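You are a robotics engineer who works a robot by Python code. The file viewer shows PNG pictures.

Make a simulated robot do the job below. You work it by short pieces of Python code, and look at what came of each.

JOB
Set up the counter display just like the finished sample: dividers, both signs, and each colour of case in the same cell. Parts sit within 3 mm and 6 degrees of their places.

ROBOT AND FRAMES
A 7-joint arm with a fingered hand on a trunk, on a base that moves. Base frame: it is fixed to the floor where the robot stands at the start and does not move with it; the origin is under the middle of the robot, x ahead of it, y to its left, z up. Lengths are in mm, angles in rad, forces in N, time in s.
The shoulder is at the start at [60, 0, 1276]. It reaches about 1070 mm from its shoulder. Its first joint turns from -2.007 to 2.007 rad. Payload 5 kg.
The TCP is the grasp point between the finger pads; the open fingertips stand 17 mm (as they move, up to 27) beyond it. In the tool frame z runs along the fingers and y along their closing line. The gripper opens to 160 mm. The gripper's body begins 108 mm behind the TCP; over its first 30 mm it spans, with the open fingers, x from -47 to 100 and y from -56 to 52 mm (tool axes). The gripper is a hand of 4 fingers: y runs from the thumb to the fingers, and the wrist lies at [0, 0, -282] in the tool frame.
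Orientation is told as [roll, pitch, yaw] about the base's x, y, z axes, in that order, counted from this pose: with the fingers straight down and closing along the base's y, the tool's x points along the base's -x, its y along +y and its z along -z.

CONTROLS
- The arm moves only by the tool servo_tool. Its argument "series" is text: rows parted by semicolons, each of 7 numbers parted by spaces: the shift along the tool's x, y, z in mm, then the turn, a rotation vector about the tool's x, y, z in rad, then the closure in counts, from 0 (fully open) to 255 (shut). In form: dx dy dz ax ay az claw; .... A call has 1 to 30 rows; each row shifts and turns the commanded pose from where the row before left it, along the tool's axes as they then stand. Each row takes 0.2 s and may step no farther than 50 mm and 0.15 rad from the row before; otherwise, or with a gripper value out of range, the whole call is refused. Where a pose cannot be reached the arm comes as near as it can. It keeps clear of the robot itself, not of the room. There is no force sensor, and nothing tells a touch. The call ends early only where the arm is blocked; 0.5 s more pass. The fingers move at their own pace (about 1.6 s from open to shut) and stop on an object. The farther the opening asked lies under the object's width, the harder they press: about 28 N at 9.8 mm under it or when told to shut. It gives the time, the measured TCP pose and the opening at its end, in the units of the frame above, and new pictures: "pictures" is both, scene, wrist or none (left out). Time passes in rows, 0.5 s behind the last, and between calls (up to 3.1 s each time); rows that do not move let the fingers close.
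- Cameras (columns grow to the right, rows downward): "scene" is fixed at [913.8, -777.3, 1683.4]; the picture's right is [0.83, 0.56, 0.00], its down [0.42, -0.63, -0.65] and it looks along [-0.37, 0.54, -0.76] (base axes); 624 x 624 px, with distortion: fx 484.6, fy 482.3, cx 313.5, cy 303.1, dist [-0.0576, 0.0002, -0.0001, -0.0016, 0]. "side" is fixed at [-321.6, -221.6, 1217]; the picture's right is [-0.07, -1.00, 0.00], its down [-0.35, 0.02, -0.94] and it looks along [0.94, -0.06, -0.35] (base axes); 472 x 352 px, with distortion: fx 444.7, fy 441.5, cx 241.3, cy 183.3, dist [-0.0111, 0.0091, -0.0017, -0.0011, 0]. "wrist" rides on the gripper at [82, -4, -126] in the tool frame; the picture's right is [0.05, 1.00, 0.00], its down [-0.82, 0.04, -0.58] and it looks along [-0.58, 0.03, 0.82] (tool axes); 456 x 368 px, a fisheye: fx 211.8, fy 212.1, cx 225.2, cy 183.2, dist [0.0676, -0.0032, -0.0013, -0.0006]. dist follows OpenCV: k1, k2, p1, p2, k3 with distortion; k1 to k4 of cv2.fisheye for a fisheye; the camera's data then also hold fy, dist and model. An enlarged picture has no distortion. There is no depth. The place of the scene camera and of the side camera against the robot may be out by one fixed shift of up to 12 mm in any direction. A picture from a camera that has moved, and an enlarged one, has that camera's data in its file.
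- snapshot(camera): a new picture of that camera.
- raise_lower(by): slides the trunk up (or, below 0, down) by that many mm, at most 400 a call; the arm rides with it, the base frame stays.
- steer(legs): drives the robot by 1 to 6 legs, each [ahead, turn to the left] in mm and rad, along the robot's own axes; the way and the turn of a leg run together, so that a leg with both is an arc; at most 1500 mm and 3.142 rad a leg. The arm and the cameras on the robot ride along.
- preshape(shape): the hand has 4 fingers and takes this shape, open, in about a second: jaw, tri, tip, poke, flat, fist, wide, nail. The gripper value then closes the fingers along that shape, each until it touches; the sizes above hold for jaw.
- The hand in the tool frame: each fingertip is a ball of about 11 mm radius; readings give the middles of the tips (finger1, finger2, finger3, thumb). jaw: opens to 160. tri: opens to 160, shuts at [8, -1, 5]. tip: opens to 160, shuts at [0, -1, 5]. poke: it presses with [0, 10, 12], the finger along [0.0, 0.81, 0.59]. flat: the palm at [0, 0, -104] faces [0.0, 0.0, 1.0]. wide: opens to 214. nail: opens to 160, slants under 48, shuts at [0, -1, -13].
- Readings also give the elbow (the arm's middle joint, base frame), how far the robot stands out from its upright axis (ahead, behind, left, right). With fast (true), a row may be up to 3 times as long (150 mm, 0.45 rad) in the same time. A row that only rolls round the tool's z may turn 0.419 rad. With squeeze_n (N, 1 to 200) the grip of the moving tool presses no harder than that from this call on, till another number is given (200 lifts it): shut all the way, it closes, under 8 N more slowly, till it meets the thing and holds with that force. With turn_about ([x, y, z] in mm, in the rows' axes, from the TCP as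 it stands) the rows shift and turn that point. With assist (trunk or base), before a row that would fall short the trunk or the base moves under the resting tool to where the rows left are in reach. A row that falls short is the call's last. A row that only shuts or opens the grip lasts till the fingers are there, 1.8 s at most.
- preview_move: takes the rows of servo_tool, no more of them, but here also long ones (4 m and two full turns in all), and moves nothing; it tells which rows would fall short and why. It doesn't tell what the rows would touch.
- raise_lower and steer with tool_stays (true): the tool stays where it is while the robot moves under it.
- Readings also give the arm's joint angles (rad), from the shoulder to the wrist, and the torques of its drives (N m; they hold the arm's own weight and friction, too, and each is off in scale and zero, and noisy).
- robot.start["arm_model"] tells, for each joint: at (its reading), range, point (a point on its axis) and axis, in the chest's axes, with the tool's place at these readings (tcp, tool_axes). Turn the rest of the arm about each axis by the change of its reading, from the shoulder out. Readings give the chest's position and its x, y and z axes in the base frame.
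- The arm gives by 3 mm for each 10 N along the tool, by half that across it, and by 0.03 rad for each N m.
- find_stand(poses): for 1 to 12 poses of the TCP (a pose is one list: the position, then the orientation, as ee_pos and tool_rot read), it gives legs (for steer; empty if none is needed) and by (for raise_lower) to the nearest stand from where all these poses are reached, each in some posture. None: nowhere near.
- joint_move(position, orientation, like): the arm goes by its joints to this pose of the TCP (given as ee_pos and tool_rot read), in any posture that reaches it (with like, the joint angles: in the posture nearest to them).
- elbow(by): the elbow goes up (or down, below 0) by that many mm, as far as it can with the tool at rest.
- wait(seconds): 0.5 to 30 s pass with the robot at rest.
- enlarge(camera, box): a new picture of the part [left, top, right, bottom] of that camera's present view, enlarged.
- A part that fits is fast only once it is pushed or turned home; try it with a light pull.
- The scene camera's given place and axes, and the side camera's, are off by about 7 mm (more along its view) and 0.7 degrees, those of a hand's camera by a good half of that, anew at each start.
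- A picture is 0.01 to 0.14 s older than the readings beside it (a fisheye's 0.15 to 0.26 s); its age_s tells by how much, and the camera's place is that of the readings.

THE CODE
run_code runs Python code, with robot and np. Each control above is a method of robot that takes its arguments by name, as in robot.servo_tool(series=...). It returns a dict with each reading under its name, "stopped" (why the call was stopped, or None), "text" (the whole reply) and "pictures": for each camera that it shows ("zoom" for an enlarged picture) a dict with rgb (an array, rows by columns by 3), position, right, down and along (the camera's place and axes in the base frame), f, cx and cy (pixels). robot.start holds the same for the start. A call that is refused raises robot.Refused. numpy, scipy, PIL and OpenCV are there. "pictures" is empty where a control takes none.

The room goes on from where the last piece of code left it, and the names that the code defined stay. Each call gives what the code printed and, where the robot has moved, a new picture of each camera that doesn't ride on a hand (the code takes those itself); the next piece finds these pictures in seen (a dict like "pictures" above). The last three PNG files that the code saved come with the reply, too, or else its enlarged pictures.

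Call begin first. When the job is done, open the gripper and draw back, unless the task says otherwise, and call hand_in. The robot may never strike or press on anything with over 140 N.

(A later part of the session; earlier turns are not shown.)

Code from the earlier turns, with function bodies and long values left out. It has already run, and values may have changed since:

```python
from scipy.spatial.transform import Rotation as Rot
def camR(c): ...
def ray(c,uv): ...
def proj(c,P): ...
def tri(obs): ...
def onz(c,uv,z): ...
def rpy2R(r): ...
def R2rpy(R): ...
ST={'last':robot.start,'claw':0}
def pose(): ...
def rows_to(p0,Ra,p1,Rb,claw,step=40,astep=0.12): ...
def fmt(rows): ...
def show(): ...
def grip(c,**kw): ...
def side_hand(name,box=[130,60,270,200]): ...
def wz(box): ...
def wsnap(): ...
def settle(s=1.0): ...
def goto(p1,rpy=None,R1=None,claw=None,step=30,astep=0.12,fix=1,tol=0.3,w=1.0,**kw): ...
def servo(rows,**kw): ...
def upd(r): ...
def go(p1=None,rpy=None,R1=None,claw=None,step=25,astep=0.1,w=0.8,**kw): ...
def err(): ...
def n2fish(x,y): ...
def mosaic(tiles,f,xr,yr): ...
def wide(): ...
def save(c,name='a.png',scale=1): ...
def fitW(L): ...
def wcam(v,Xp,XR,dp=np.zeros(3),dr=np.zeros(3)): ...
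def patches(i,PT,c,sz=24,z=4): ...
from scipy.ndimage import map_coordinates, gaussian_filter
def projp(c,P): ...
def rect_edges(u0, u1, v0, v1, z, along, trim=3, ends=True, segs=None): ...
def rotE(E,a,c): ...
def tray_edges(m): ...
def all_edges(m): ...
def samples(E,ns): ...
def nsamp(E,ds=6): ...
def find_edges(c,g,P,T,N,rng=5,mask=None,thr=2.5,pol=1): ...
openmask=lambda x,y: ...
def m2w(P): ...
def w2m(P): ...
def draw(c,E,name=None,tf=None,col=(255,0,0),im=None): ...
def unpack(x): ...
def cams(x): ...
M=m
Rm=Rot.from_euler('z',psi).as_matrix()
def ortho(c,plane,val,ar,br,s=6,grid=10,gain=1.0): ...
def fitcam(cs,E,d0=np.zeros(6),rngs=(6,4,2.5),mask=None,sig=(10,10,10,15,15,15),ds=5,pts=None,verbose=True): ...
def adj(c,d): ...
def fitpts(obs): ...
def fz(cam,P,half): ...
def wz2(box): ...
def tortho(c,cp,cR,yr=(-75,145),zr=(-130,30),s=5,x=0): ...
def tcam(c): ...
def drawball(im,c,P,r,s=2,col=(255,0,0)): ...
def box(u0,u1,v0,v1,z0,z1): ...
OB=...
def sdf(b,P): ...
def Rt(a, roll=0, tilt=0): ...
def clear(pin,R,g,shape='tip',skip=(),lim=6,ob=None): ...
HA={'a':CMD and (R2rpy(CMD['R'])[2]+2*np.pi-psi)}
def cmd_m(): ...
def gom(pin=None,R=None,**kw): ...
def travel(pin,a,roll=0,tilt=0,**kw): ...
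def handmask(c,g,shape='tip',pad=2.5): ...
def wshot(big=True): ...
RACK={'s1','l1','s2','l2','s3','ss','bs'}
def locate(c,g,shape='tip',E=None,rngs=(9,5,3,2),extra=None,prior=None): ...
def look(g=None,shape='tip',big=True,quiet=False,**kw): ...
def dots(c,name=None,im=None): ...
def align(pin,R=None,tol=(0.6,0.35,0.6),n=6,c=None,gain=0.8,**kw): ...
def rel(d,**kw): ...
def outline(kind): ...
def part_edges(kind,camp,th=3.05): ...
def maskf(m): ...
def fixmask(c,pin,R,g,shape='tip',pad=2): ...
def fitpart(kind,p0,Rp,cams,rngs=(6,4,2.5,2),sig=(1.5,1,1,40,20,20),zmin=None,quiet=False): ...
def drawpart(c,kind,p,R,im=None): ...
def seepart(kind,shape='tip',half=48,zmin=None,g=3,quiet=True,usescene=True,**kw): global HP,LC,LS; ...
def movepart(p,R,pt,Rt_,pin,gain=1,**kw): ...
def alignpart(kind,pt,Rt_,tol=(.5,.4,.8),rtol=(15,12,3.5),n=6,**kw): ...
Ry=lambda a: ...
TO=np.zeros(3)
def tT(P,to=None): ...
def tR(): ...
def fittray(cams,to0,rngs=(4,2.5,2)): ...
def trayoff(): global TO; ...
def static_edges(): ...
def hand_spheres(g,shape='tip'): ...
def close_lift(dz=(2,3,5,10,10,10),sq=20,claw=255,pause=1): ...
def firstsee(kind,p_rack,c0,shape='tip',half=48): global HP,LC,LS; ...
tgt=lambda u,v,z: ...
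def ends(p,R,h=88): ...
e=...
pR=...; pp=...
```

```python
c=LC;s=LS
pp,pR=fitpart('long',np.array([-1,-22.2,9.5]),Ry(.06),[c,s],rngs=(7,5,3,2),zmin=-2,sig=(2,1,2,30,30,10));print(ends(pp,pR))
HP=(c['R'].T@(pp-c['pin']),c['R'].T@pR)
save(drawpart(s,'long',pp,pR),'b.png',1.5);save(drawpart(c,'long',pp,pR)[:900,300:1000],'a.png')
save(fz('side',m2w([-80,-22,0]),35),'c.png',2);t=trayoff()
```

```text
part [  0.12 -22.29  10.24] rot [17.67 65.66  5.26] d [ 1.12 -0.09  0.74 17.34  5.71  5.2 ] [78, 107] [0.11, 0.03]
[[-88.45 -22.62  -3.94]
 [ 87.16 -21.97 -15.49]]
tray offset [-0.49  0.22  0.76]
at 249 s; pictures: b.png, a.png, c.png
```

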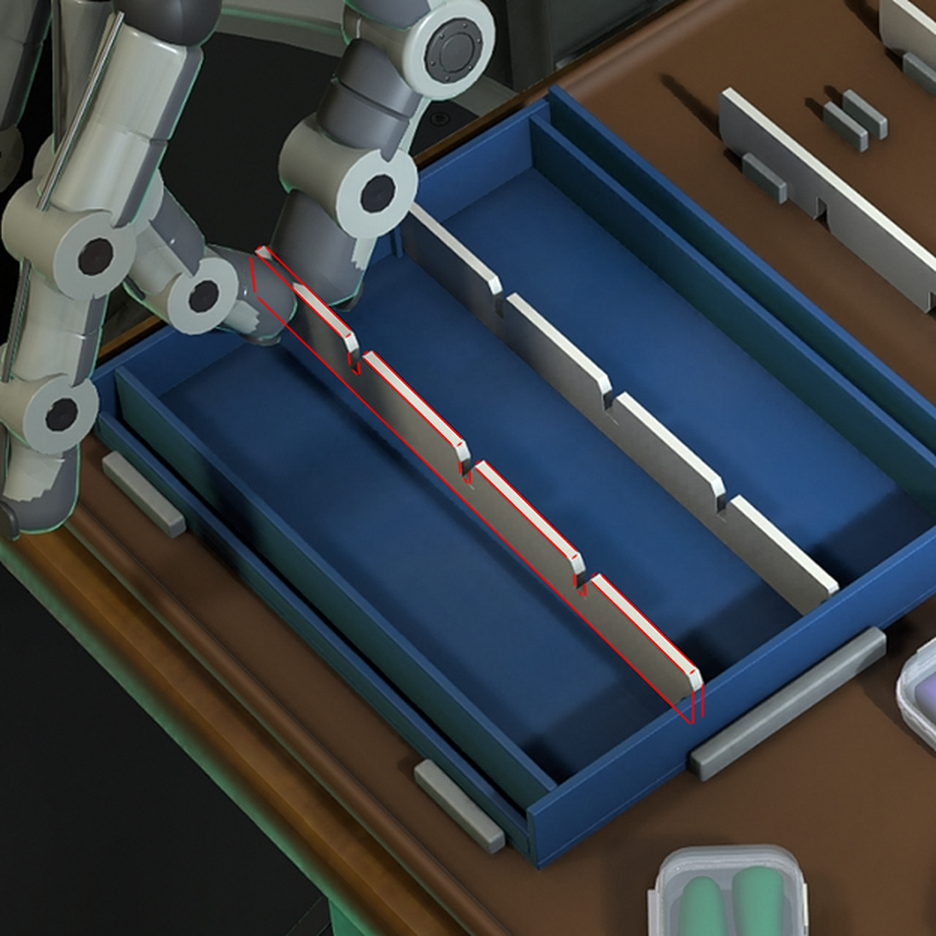

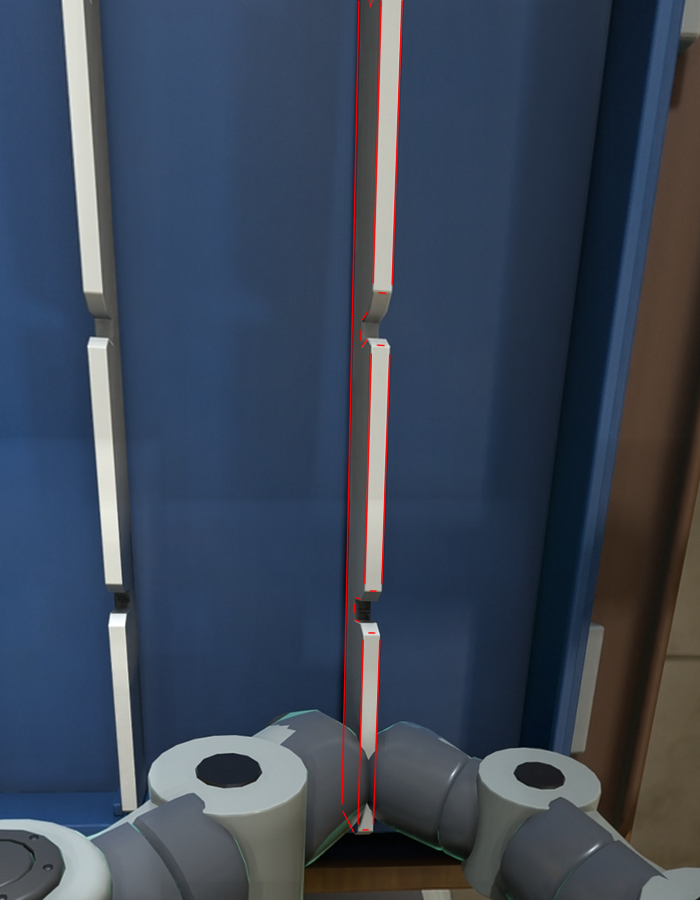

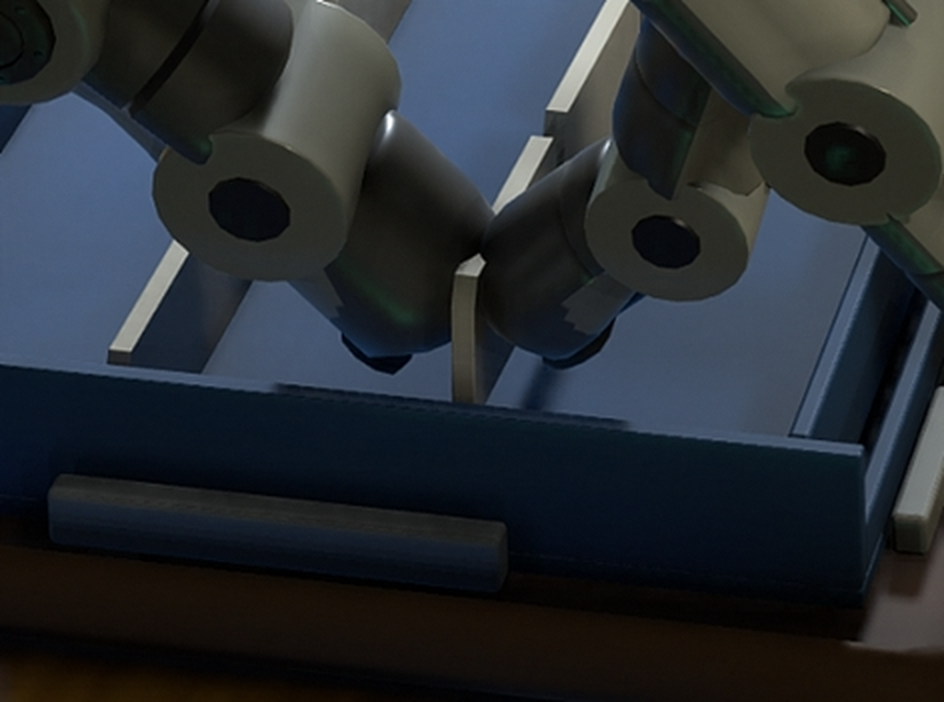

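```python
rel([0,0,2.8],step=1.5,w=0);rel([0,0.9,0],w=.6)
for i in range(6):
    pp,pR,c=seepart('long',zmin=-2);e=ends(pp,pR);print(e.ravel())
    if abs(e[0,1]+21.65)<0.45: break
    rel([0,0.6*(-21.65-e[0,1]),0],w=.6)
if abs(e[0,1]+21.65)<0.5:
    rel([0,0,-4],step=1);pp,pR,c=seepart('long',zmin=-2);print(ends(pp,pR).ravel(),cmd_m()[0])
save(drawpart(LS,'long',pp,pR),'b.png',1.5)
```

```text
part [  1.12 -22.07  12.69] rot [ 4.73 65.42 -2.74] pin [-75.44 -21.75  11.16] slip [ 0.95  0.27 -1.48] n 227 0.36
[-87.52 -21.88  -1.52  88.1  -22.5  -13.02]
 part [  1.28 -22.17   7.92] rot [-6.92 64.45 -3.  ] pin [-75.25 -21.84   6.3 ] slip [-0.01 -0.   -0.09] n 221 0.38
[-87.35 -22.2   -6.37  88.28 -22.86 -17.7 ] [-75.96 -20.68   8.08]
at 253 s; pictures: scene, side, b.png
```

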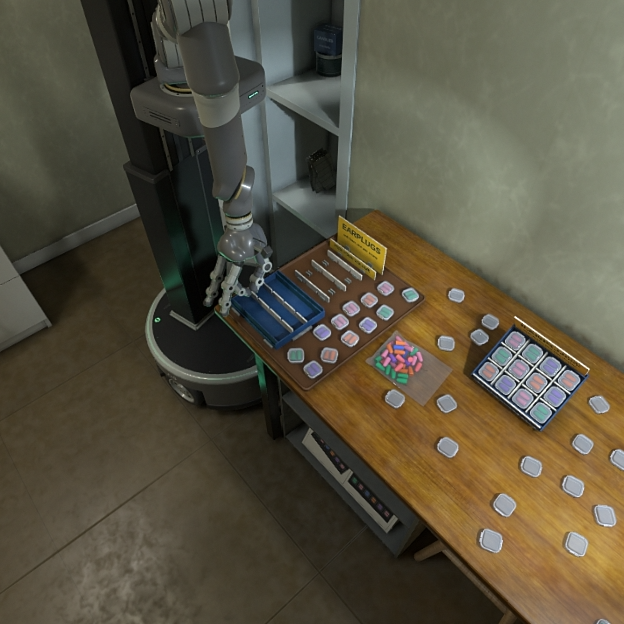

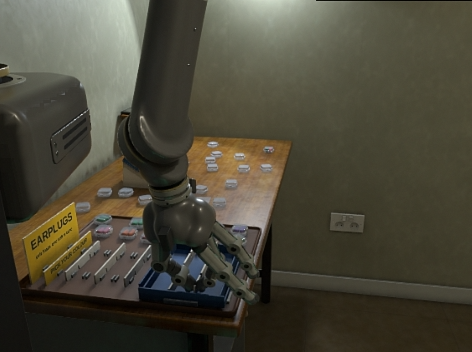

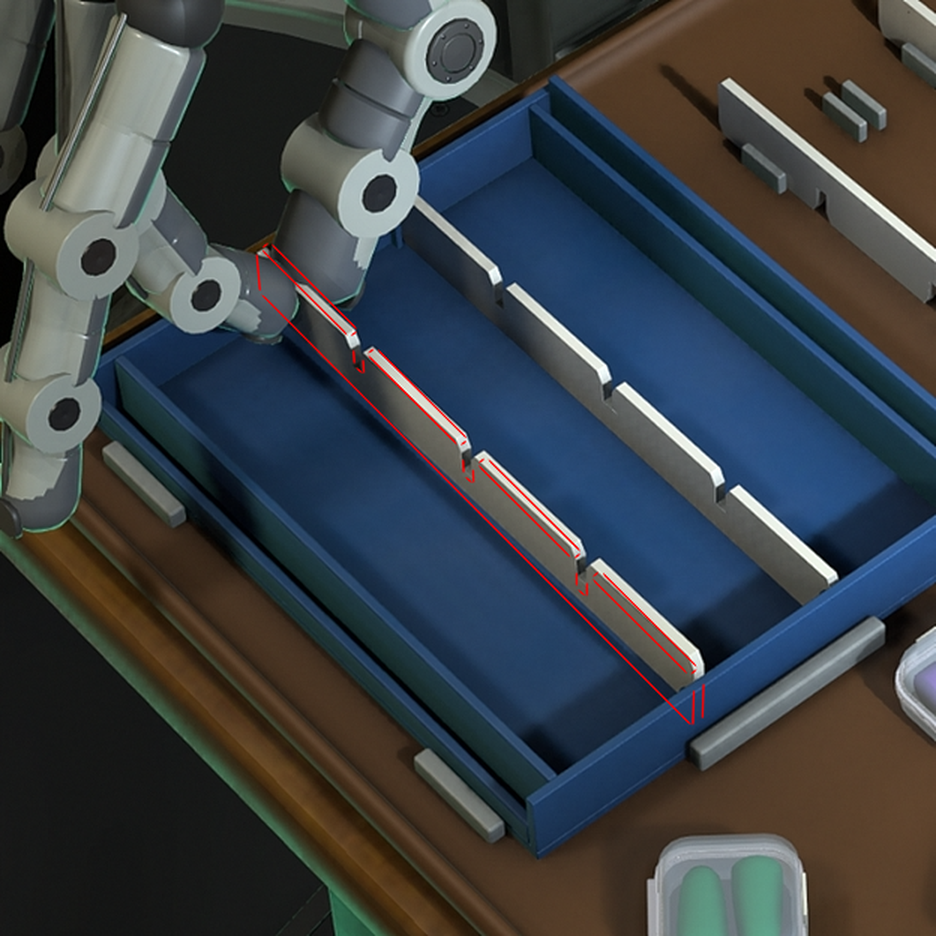

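```python
def score(kind,p,R,cams,zmin=None):
    tot=0
    for c in cams:
        if 'g_' not in c: c['g_']=gaussian_filter(c['rgb'].astype(np.float32)@np.array([.3,.3,.4],np.float32),.6)
        E=part_edges(kind,R.T@(w2m(c['position'])-p));P,T,N=samples(E,nsamp(E,2.5));k=(P@R.T+p)[:,2]>(-99 if zmin is None else zmin)
        ok,q,n,o=find_edges(c,c['g_'],m2w(P[k]@R.T+p),T[k]@R.T@Rm.T,N[k]@R.T@Rm.T,2,maskf(c['mask']) if 'mask' in c else None,thr=4,pol=0)
        tot+=np.sum(np.exp(-(o[ok]/.7)**2))
    return tot
def refit(kind,p0,R0_,cams,pin,angs=(-.06,-.04,-.02,0,.02,.04,.06),dzs=(0,),zmin=None):
    best=None
    for a in angs:
        for dz in dzs:
            dR=R0_@Ry(a)@R0_.T;p,R=fitpart(kind,pin+dR@(p0-pin)+[0,0,dz],dR@R0_,cams,rngs=(5,3,2),zmin=zmin,sig=(1,1,1.5,20,20,10),quiet=True);s_=score(kind,p,R,cams,zmin)
            if best is None or s_>best[0]: best=(s_,p,R)
    print(' refit',round(best[0]),best[1],Rot.from_matrix(best[2]).as_euler('xyz')*1000);return best[1],best[2]
c=LC;s=LS;pp,pR=refit('long',pp,pR,[c,s],c['pin'],zmin=-2);print(ends(pp,pR));HP=(c['R'].T@(pp-c['pin']),c['R'].T@pR)
save(drawpart(s,'long',pp,pR),'b.png',1.5)
```

```text
refit 165 [  0.3  -21.93   9.39] [-3.51 17.36  5.36]
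[[-87.56 -22.62  -9.08]
 [ 88.42 -21.81 -12.13]]
at 253 s; pictures: b.png
```

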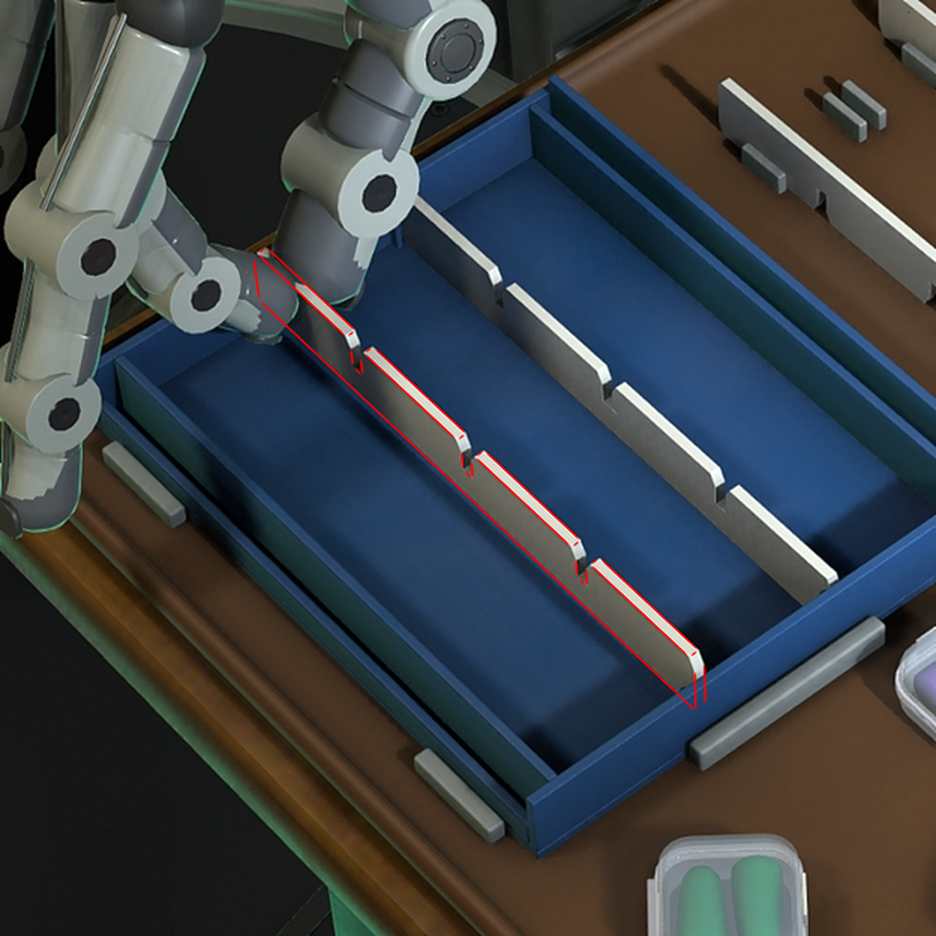

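```python
rel([0,0,-4],step=1.5)
grip(241);settle(1.0);print(ST['last']['opening'],ST['last']['fingertips'])
rel([0,0,15],step=4,w=0);rel([20,10,45],step=12)
t=trayoff();c=look();s=fz('scene',m2w([0,0,0]),50);s['mask']=fixmask(s,c['pin'],c['R'],8)
LD=[fitpart('long',tT([0,v,0.]),tR(),[c,s],zmin=-11) for v in(-21.8,23.2)]
for p,R in LD: print(ends(p,R).ravel())
save(drawpart(c,'long',*LD[0],im=drawpart(c,'long',*LD[1])),'a.png');save(s,'b.png',1.5)
```

```text
8.4 [[29.5, 124.1, -14.4], [-0.1, 15.4, 5.8], [-29.9, 124.6, -15.2], [0.2, -17.5, 4.2]]
tray offset [-0.42  0.23  0.27]
pin [-55.54 -10.24  63.08] dev [ 0.52  0.29 -1.    5.64  2.75 -0.86] n 398 med 0.19 sd [0.1  0.05 0.05] read [ 1.06 -1.22 -0.81]
part [ -0.51 -22.33   0.58] rot [-4.78  0.89  0.91] d [-0.09 -0.76  0.58 -4.78  0.89  0.64] [119, 125] [0.09, 0.05]
part [-0.24 23.22  0.56] rot [18.35  0.92 -3.98] d [ 0.19 -0.21  0.56 18.35  0.88 -4.26] [103, 126] [0.07, 0.02]
[-88.11 -22.71 -19.35  87.89 -22.6  -19.5 ]
[-87.83  23.73 -19.36  88.17  22.98 -19.52]
at 260 s; pictures: scene, side, a.png, b.png
```

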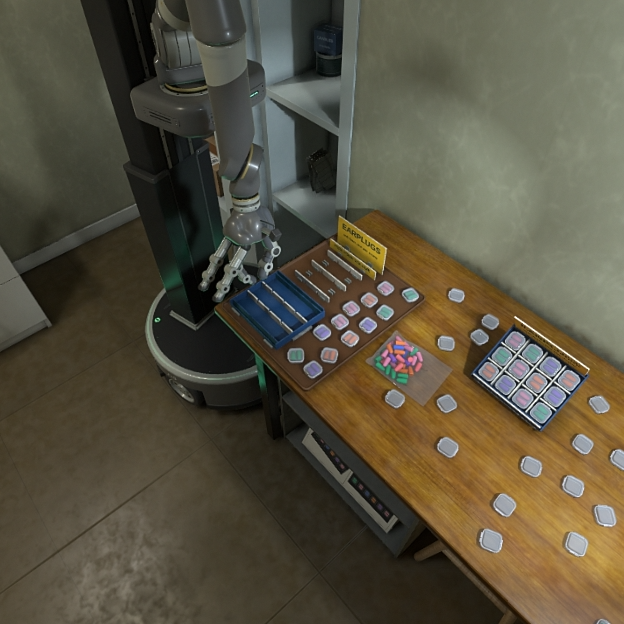

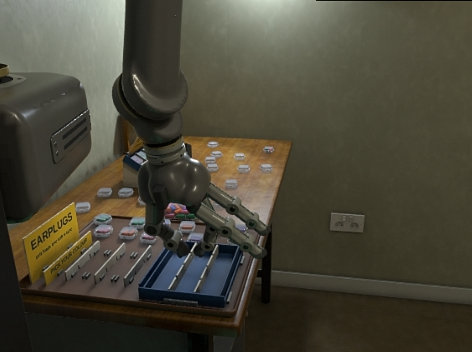

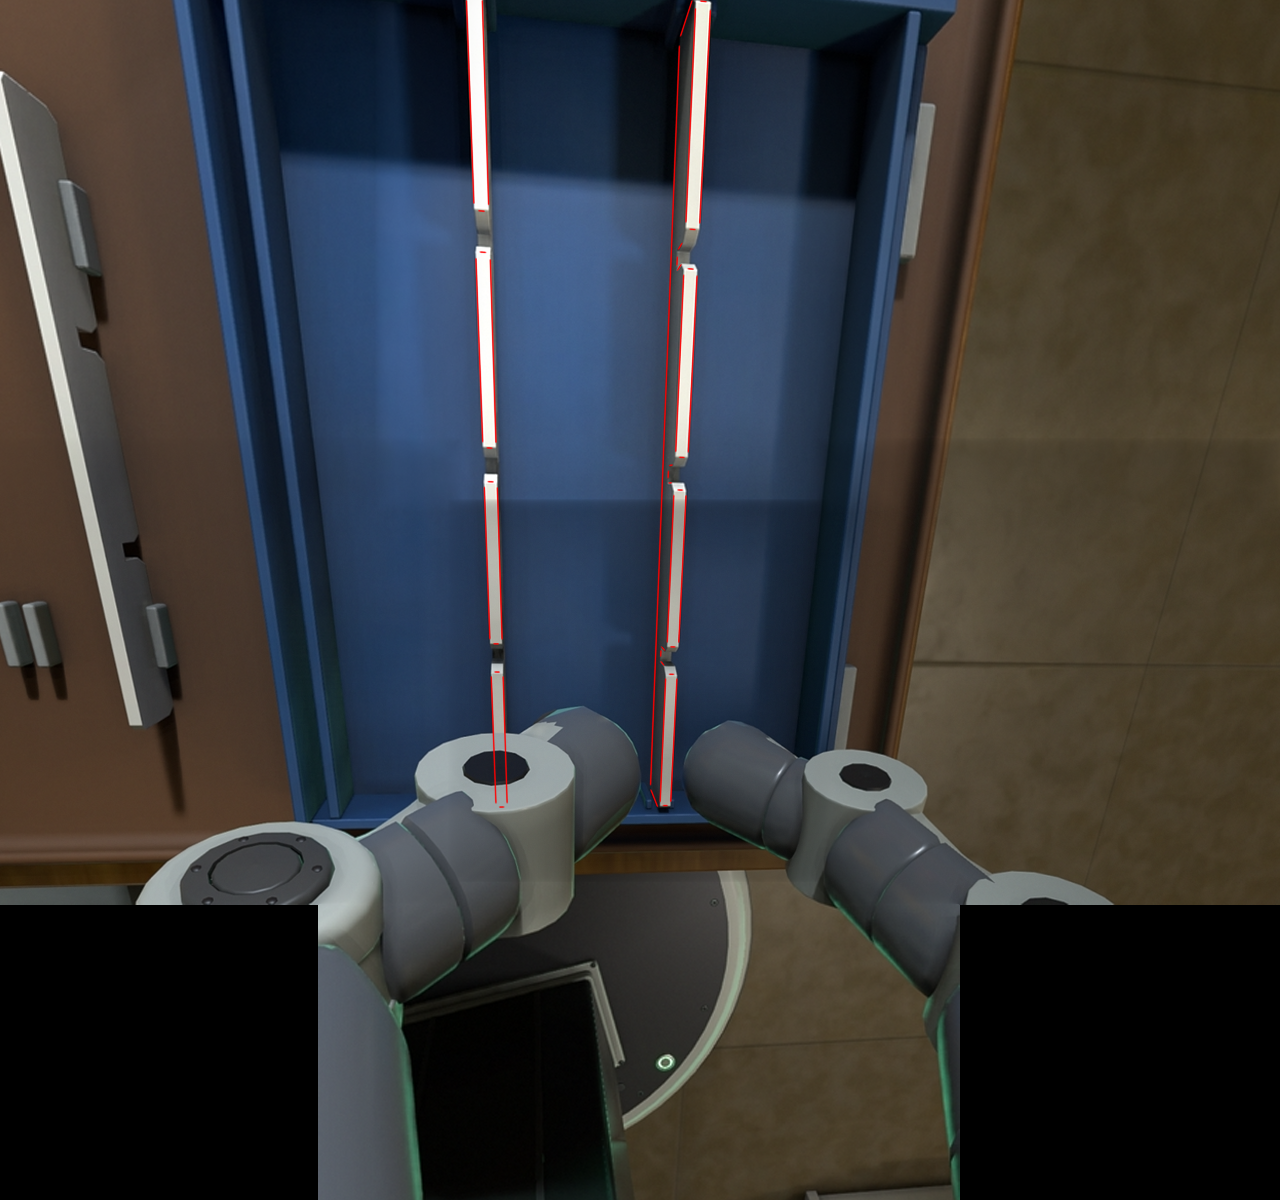

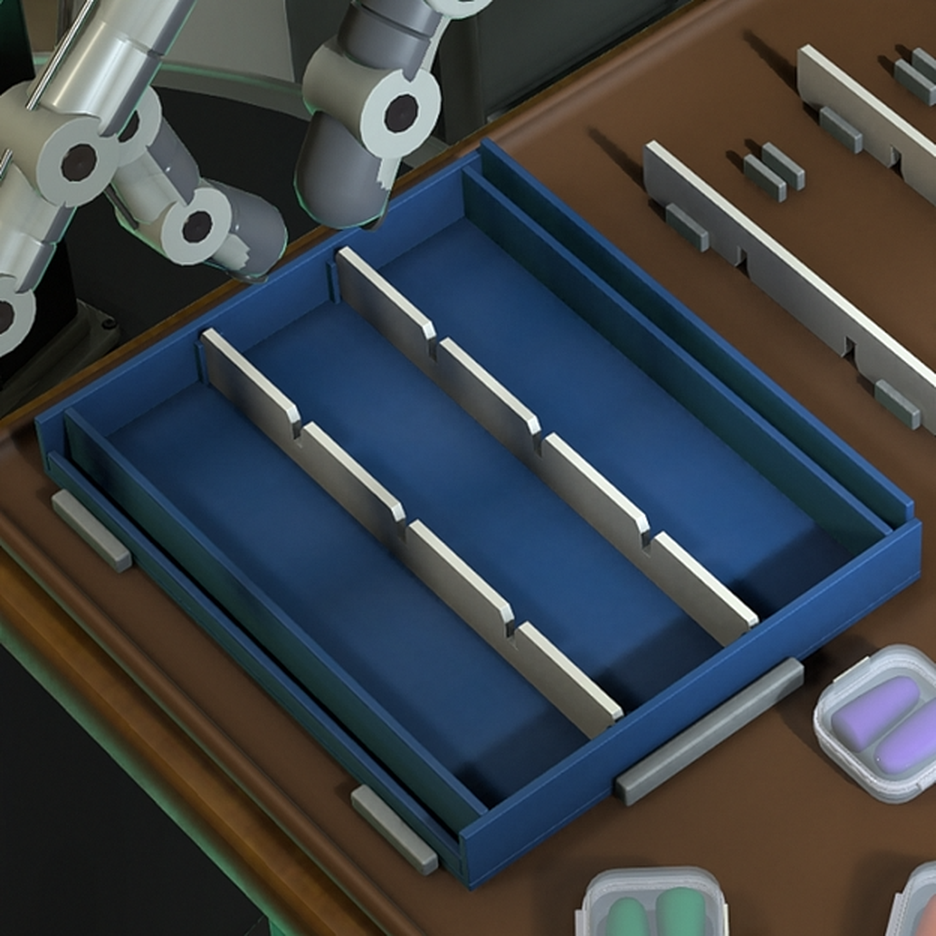

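```python
grip(254);settle(2.5);print(ST['last']['opening'],ST['last']['fingertips'])
grip(243)
OB['L1']=box(-88,88,21.7,24.7,-20,0.5);OB['L2']=box(-88,88,-24,-21,-20,0.5)
for a in(np.pi,2*np.pi):
  for k in('s1','s2'):
    for z in(-5,-6):
        print(a,k,z,clear(np.array([0,M[k+'v'],z]),Rt(a,-.1,0),7.4,skip=[k]))
for u,a in((-45,np.pi/2),(0,np.pi/2),(0,1.5*np.pi),(45,1.5*np.pi),(45,np.pi/2)):
    for sh in('tip','tip2'): print(u,a,sh,clear(np.array([u,.5,0]),Rt(a,-.1,0),3,sh))
```

```text
0.1 [[29.8, 95.5, 4.9], [-0.4, 7.8, 4.1], [-30.4, 93.3, 5.0], [-0.7, -9.9, 2.6]]
3.141592653589793 s1 -5 {'mat': (1.7, 'thumbnail'), 'wro': (-0.6, 'finger')}
3.141592653589793 s1 -6 {'mat': (0.7, 'thumbnail'), 'wro': (-1.2, 'finger')}
3.141592653589793 s2 -5 {'mat': (1.7, 'thumbnail')}
3.141592653589793 s2 -6 {'mat': (0.7, 'thumbnail')}
6.283185307179586 s1 -5 {'mat': (1.7, 'thumbnail'), 'wro': (-2.1, 'thumb')}
6.283185307179586 s1 -6 {'mat': (0.7, 'thumbnail'), 'wro': (-2.6, 'thumb')}
6.283185307179586 s2 -5 {'mat': (1.7, 'thumbnail'), 'bs': (-12.5, 'spare-30')}
6.283185307179586 s2 -6 {'mat': (0.7, 'thumbnail'), 'bs': (-12.5, 'spare-30')}
-45 1.5707963267948966 tip {'floor': (4.4, 'thumbnail')}
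-45 1.5707963267948966 tip2 {'floor': (4.4, 'thumbnail')}
0 1.5707963267948966 tip {'floor': (4.4, 'thumbnail')}
0 1.5707963267948966 tip2 {'floor': (4.4, 'thumbnail'), 'wl': (-3.3, 'crept'), 'L1': (-0.3, 'crept'), 'L2': (-0.5, 'crept')}
0 4.71238898038469 tip {'floor': (4.4, 'thumbnail')}
0 4.71238898038469 tip2 {'floor': (4.4, 'thumbnail'), 'wr': (-3.3, 'crept'), 'L1': (-0.3, 'crept'), 'L2': (-0.5, 'crept')}
45 4.71238898038469 tip {'floor': (4.4, 'thumbnail')}
45 4.71238898038469 tip2 {'floor': (4.4, 'thumbnail'), 'V1': (1.7, 'crept'), 'G1': (1.7, 'crept')}
45 1.5707963267948966 tip {'floor': (4.4, 'thumbnail')}
45 1.5707963267948966 tip2 {'floor': (4.4, 'thumbnail'), 'L1': (-2.3, 'crept'), 'L2': (-2.5, 'crept')}
at 265 s; pictures: scene, side
```

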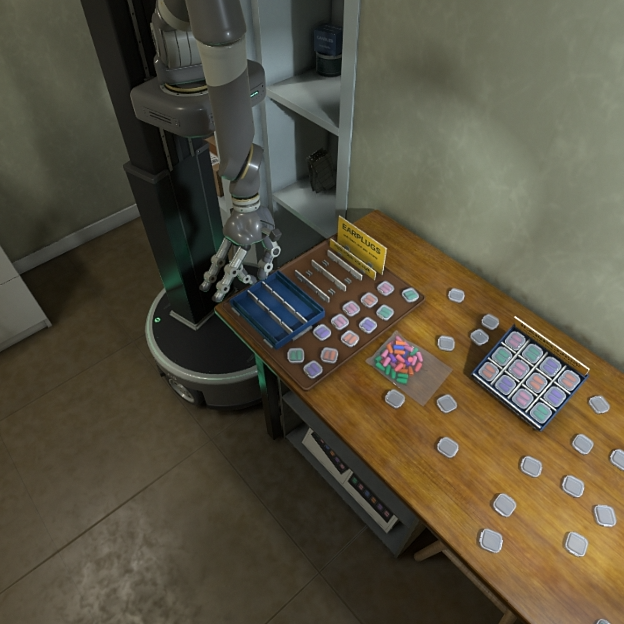

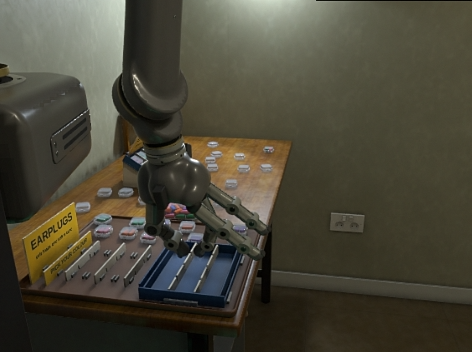

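```python
def approach(pin,Rg,top,hover=45,**kw):
    pin=np.array(pin,float)
    gom([pin[0],pin[1],top+hover],Rg,step=15,w=0)
    gom([pin[0],pin[1],top+16.5],Rg,step=8);c=align([pin[0],pin[1],top+16.5],Rg,tol=(1,.7,1.5),n=3,**kw)
    rel([0,0,-11],step=3);c=align([pin[0],pin[1],top+5.5],Rg,tol=(1,.5,1),n=3,**kw)
    rel([0,0,pin[2]-top-5.5],step=3);c=align(pin,Rg,tol=(1,.4,.6),n=5,**kw);return c
c=approach([0,M['s2v'],-6],Rt(np.pi,-.1,0),-2.5)
save(dots(c),'a.png');print(ST['last']['opening'])
```

```text
aligned 3 pin [  0.44 173.71  14.12] err [-0.44 -0.76 -0.12] rot [-2.64  0.11 -0.01] n 217 med 0.13
aligned 2 pin [ -0.6  173.21   3.11] err [ 0.6  -0.25 -0.11] rot [-2.65  0.53 -0.03] n 187 med 0.14
aligned 2 pin [  0.07 173.11  -5.8 ] err [-0.07 -0.15 -0.2 ] rot [-2.31  0.47  0.09] n 163 med 0.16
6.5
at 281 s; pictures: scene, side, a.png
```

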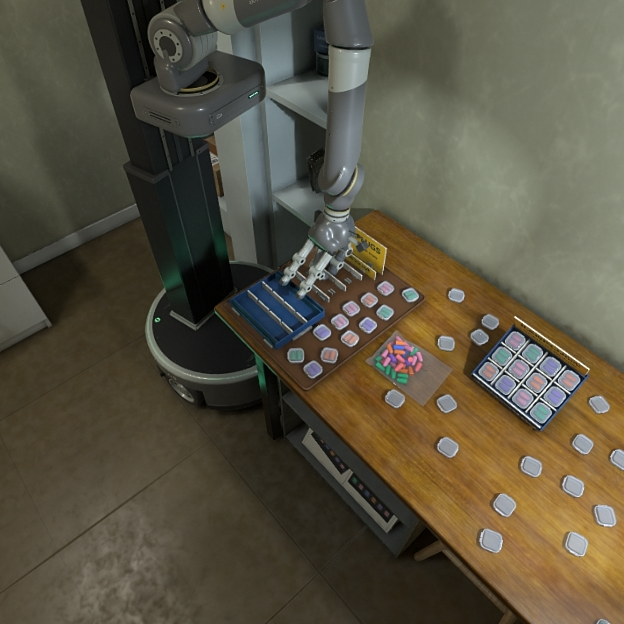

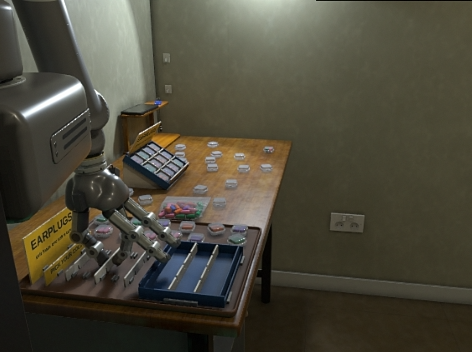

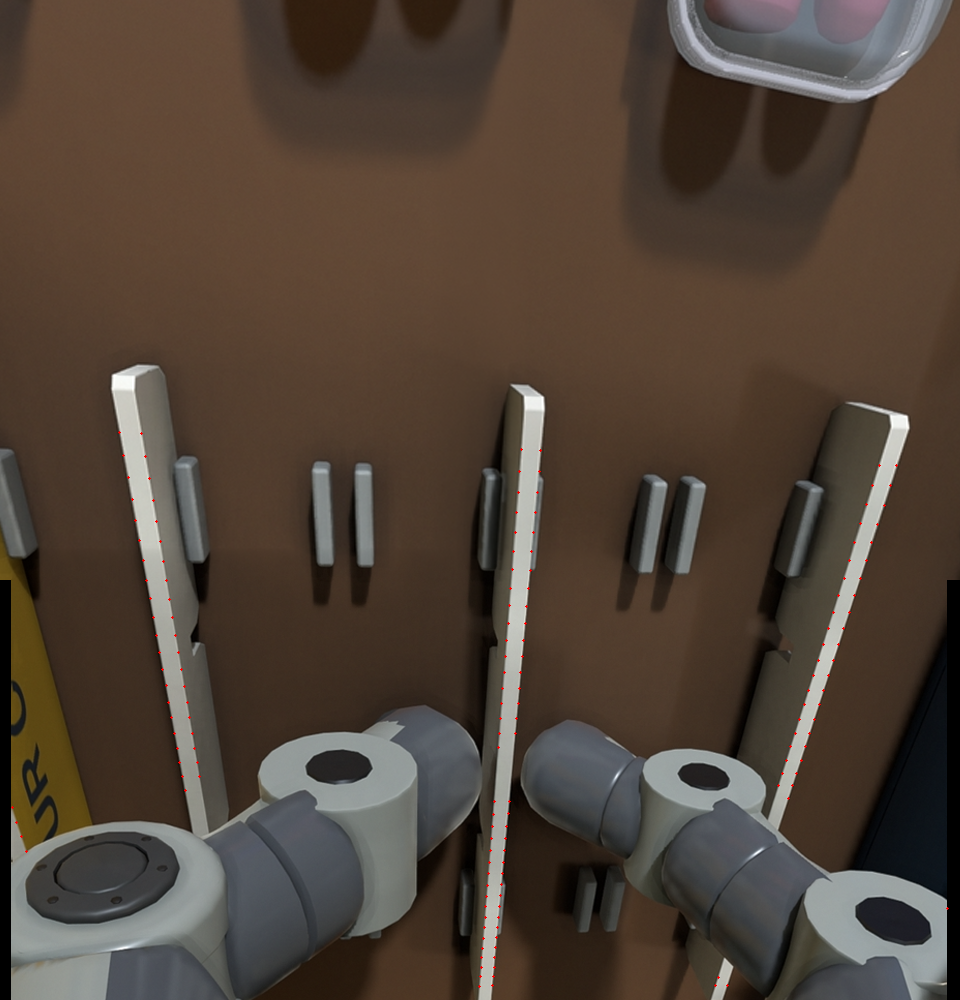

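```python
c0=c;close_lift(dz=(3,6,10,12,12,12),sq=15);RACK.discard('s2');del OB['s2']
pp,pR,c=firstsee('short',[-0.2,M['s2v'],-2.5],c0,half=42)
```

```text
closed 0.4 [[29.8, 95.0, 5.2], [0.3, 9.1, 5.7], [-30.8, 95.5, 3.9], [0.8, -11.1, 3.0]]
part [ -0.38 171.87  52.87] rot [ 6.22  3.75 -0.21] d [ 0.24 -0.09  1.06 11.98  4.13 -0.06] [134, 69] [0.19, 0.27]
at 285 s; pictures: scene, side, a.png, b.png
```

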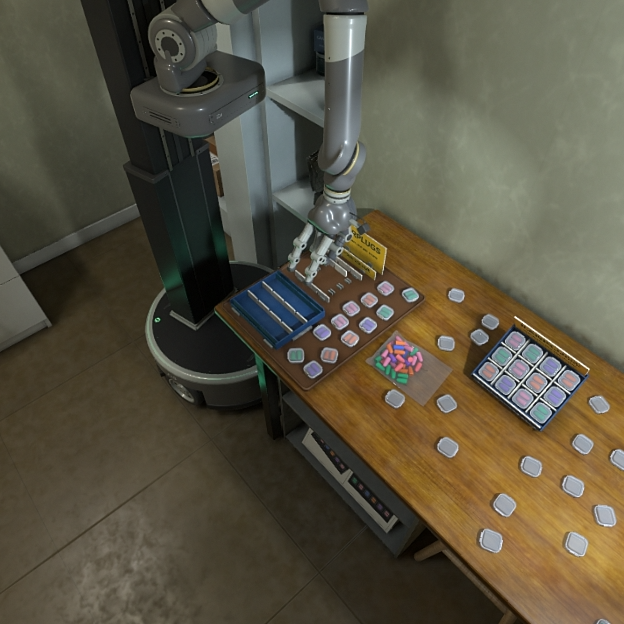

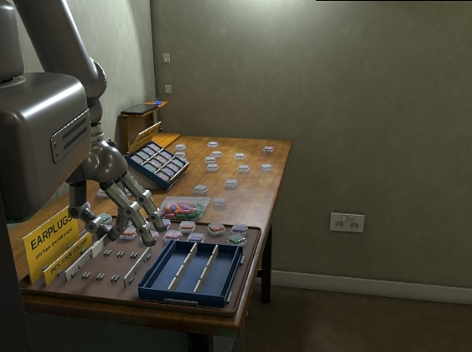

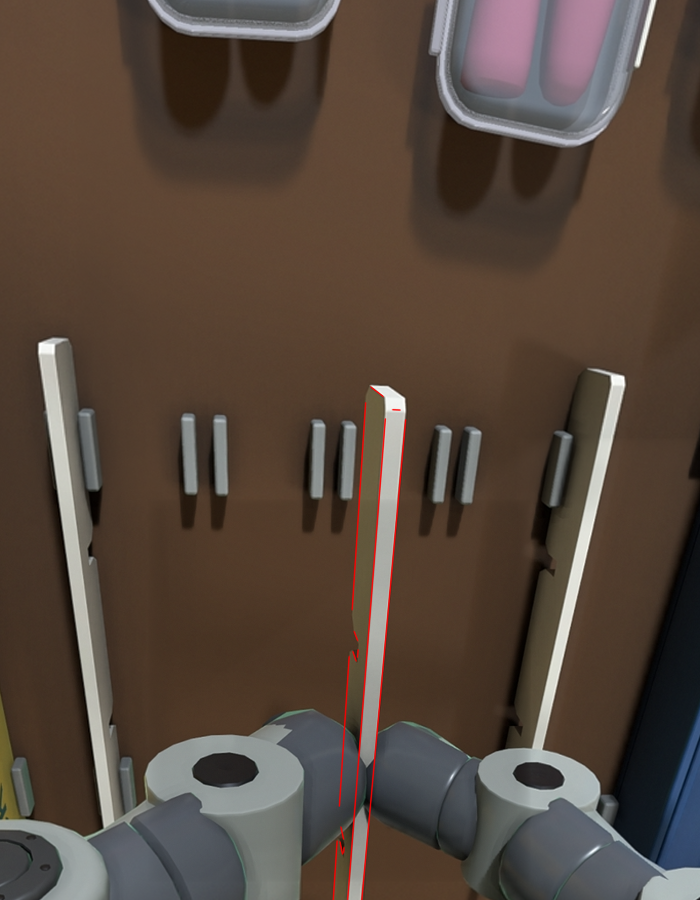

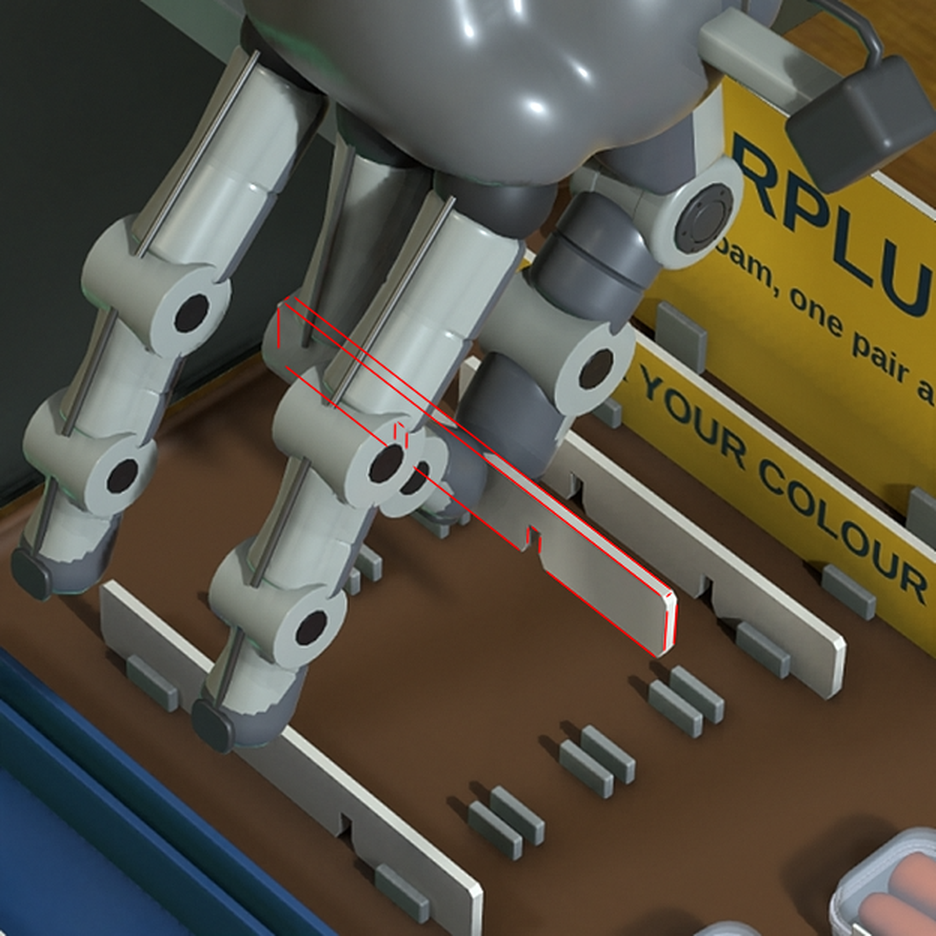

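```python
Rz=lambda a:Rot.from_euler('z',a).as_matrix()
def top_edges(p,R,segs,h=1.53):
    f=lambda q:(p+R@np.array(q,float)-[TO[0],TO[1],0])@tR()
    return [(f((a,s*h,0)),f((b,s*h,0)),tR().T@R@[0,-s,0]) for a,b in segs for s in(-1,1)]
LSEG=[(-82,-50),(-40,-5),(5,40),(50,82)]
XE=[e for p,R in LD for e in top_edges(p,R,LSEG)]
movepart(pp,pR,[0,90,55],Rz(-0.5),c['pin'],step=15,w=0);HA['a']=np.pi-.5
p0,Rc=cmd_m();pp,pR=p0+Rc@HP[0],Rc@HP[1]
Rs=tR()@Rz(-np.pi/2)
movepart(pp,pR,tgt(0,0.5,40),Rs,p0,step=15);HA['a']=np.pi/2;show()
pp,pR,c=seepart('short',half=42)
movepart(pp,pR,tgt(0,0.5,23.5),Rs,c['pin'],step=5)
pp,pR,c=alignpart('short',tgt(0,0.5,23.5),Rs,tol=(.5,.5,1.2),rtol=(10,15,6),half=42,n=5);print(tgt(0,0.5,23.5))
save(dots(c,im=drawpart(c,'short',pp,pR)),'a.png');save(drawpart(LS,'short',pp,pR),'b.png',1.5)
```

```text
t 290.5 pos [427.1, -190.1, 820.5] rot [0.116, -0.001, 1.319] open 0.4 q [-0.099, 1.07, -0.618, 2.032, 0.972, 0.684, 1.841]
 part [ 0.31 -0.22 38.67] rot [  -15.16     0.17 -1571.1 ] pin [ 0.19 -0.01 33.49] slip [ 0.22 -0.19 -0.84] n 507 0.29
 part [-0.9   0.9  23.49] rot [    1.32    -2.05 -1572.06] pin [-0.95  0.81 18.18] slip [-0.29 -0.   -0.13] n 514 0.30
[-0.42  0.73 23.5 ]
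at 292 s; pictures: scene, side, a.png, b.png
```

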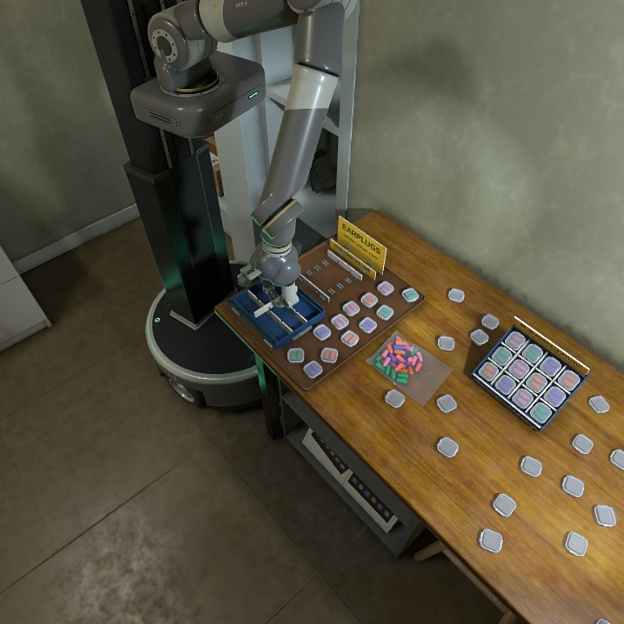

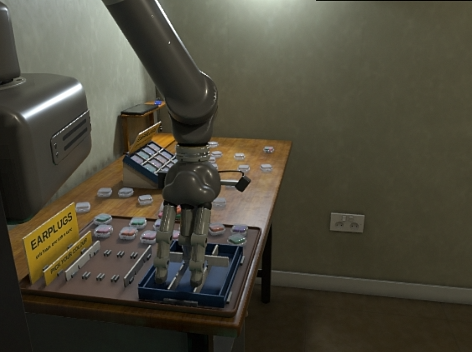

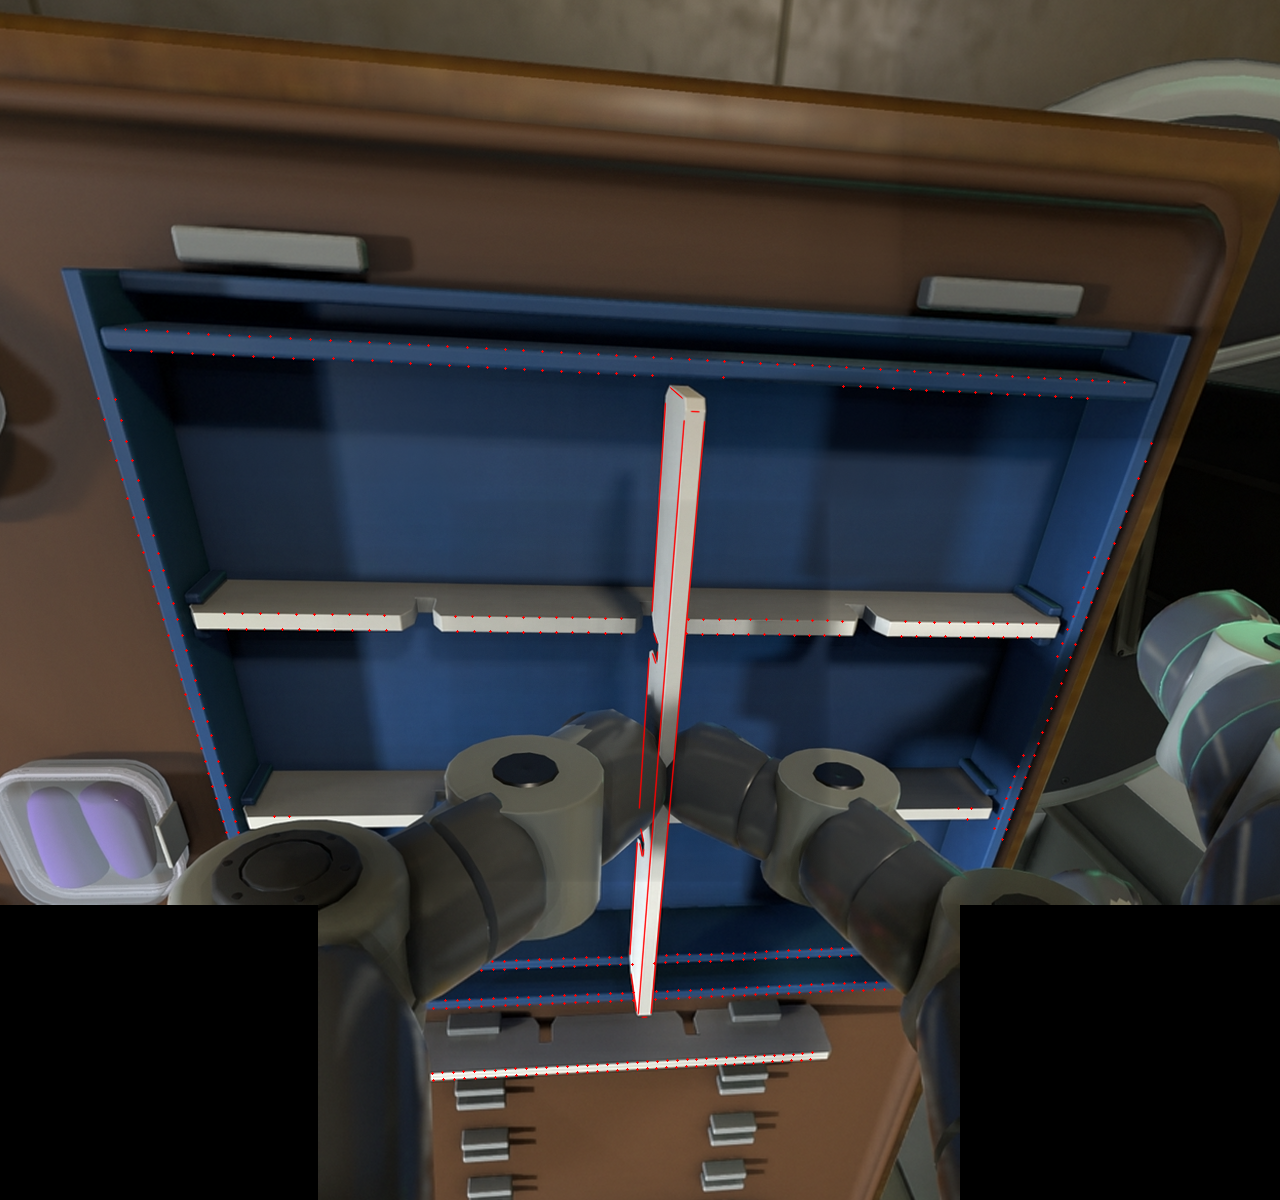

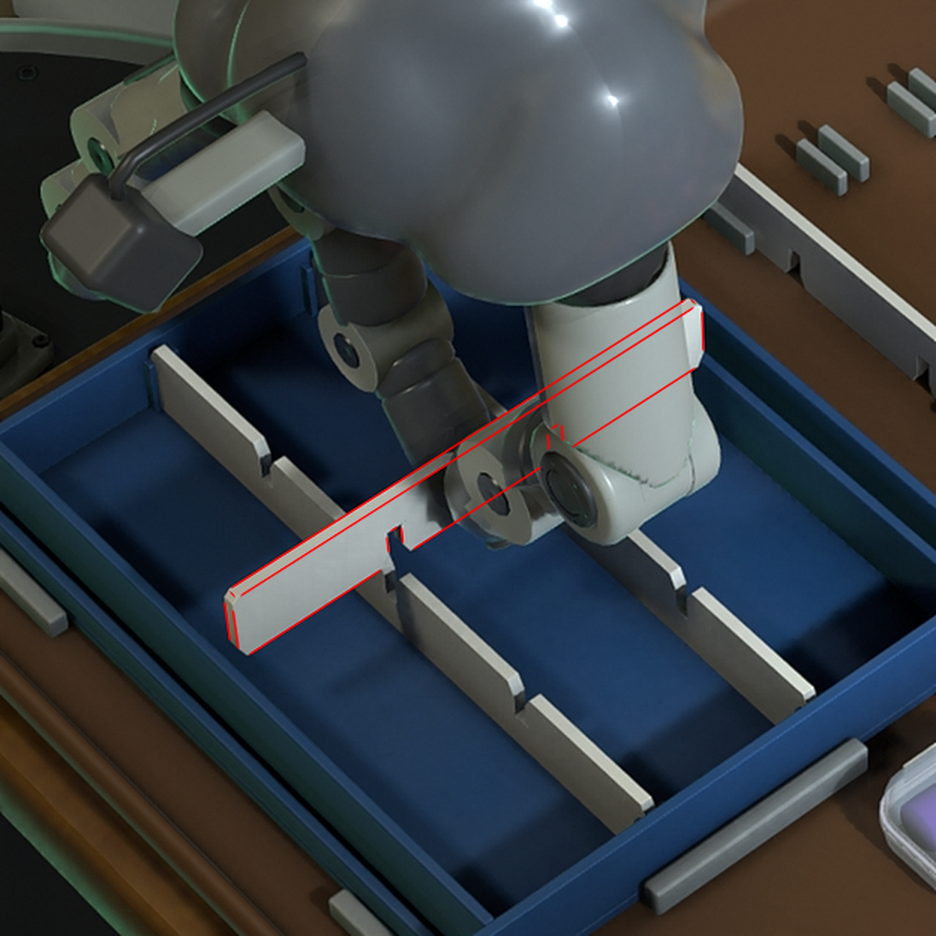

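```python
Rs2=Ry(0.035)@Rs
movepart(pp,pR,tgt(0.35,0.4,17),Rs2,c['pin'],step=1.5)
pp,pR,c=alignpart('short',tgt(0.35,0.4,16.5),Rs2,tol=(.5,.55,1.5),rtol=(12,15,8),half=42,n=4,zmin=1)
rel([0,0,-4],step=1.5);pp,pR,c=seepart('short',half=42,zmin=1)
save(drawpart(c,'short',pp,pR)[250:1100,300:1000],'a.png');save(drawpart(LS,'short',pp,pR),'b.png',1.5)
```

```text
part [-0.35  1.08 17.23] rot [  -24.15     4.58 -1574.9 ] pin [-0.51  2.28 12.14] slip [1.31 0.02 0.23] n 258 0.17
 part [-0.82  1.06 13.03] rot [  -36.       6.33 -1572.05] pin [-1.05  1.6   7.78] slip [-0.72 -0.02 -0.18] n 522 0.30
at 296 s; pictures: scene, side, a.png, b.png
```

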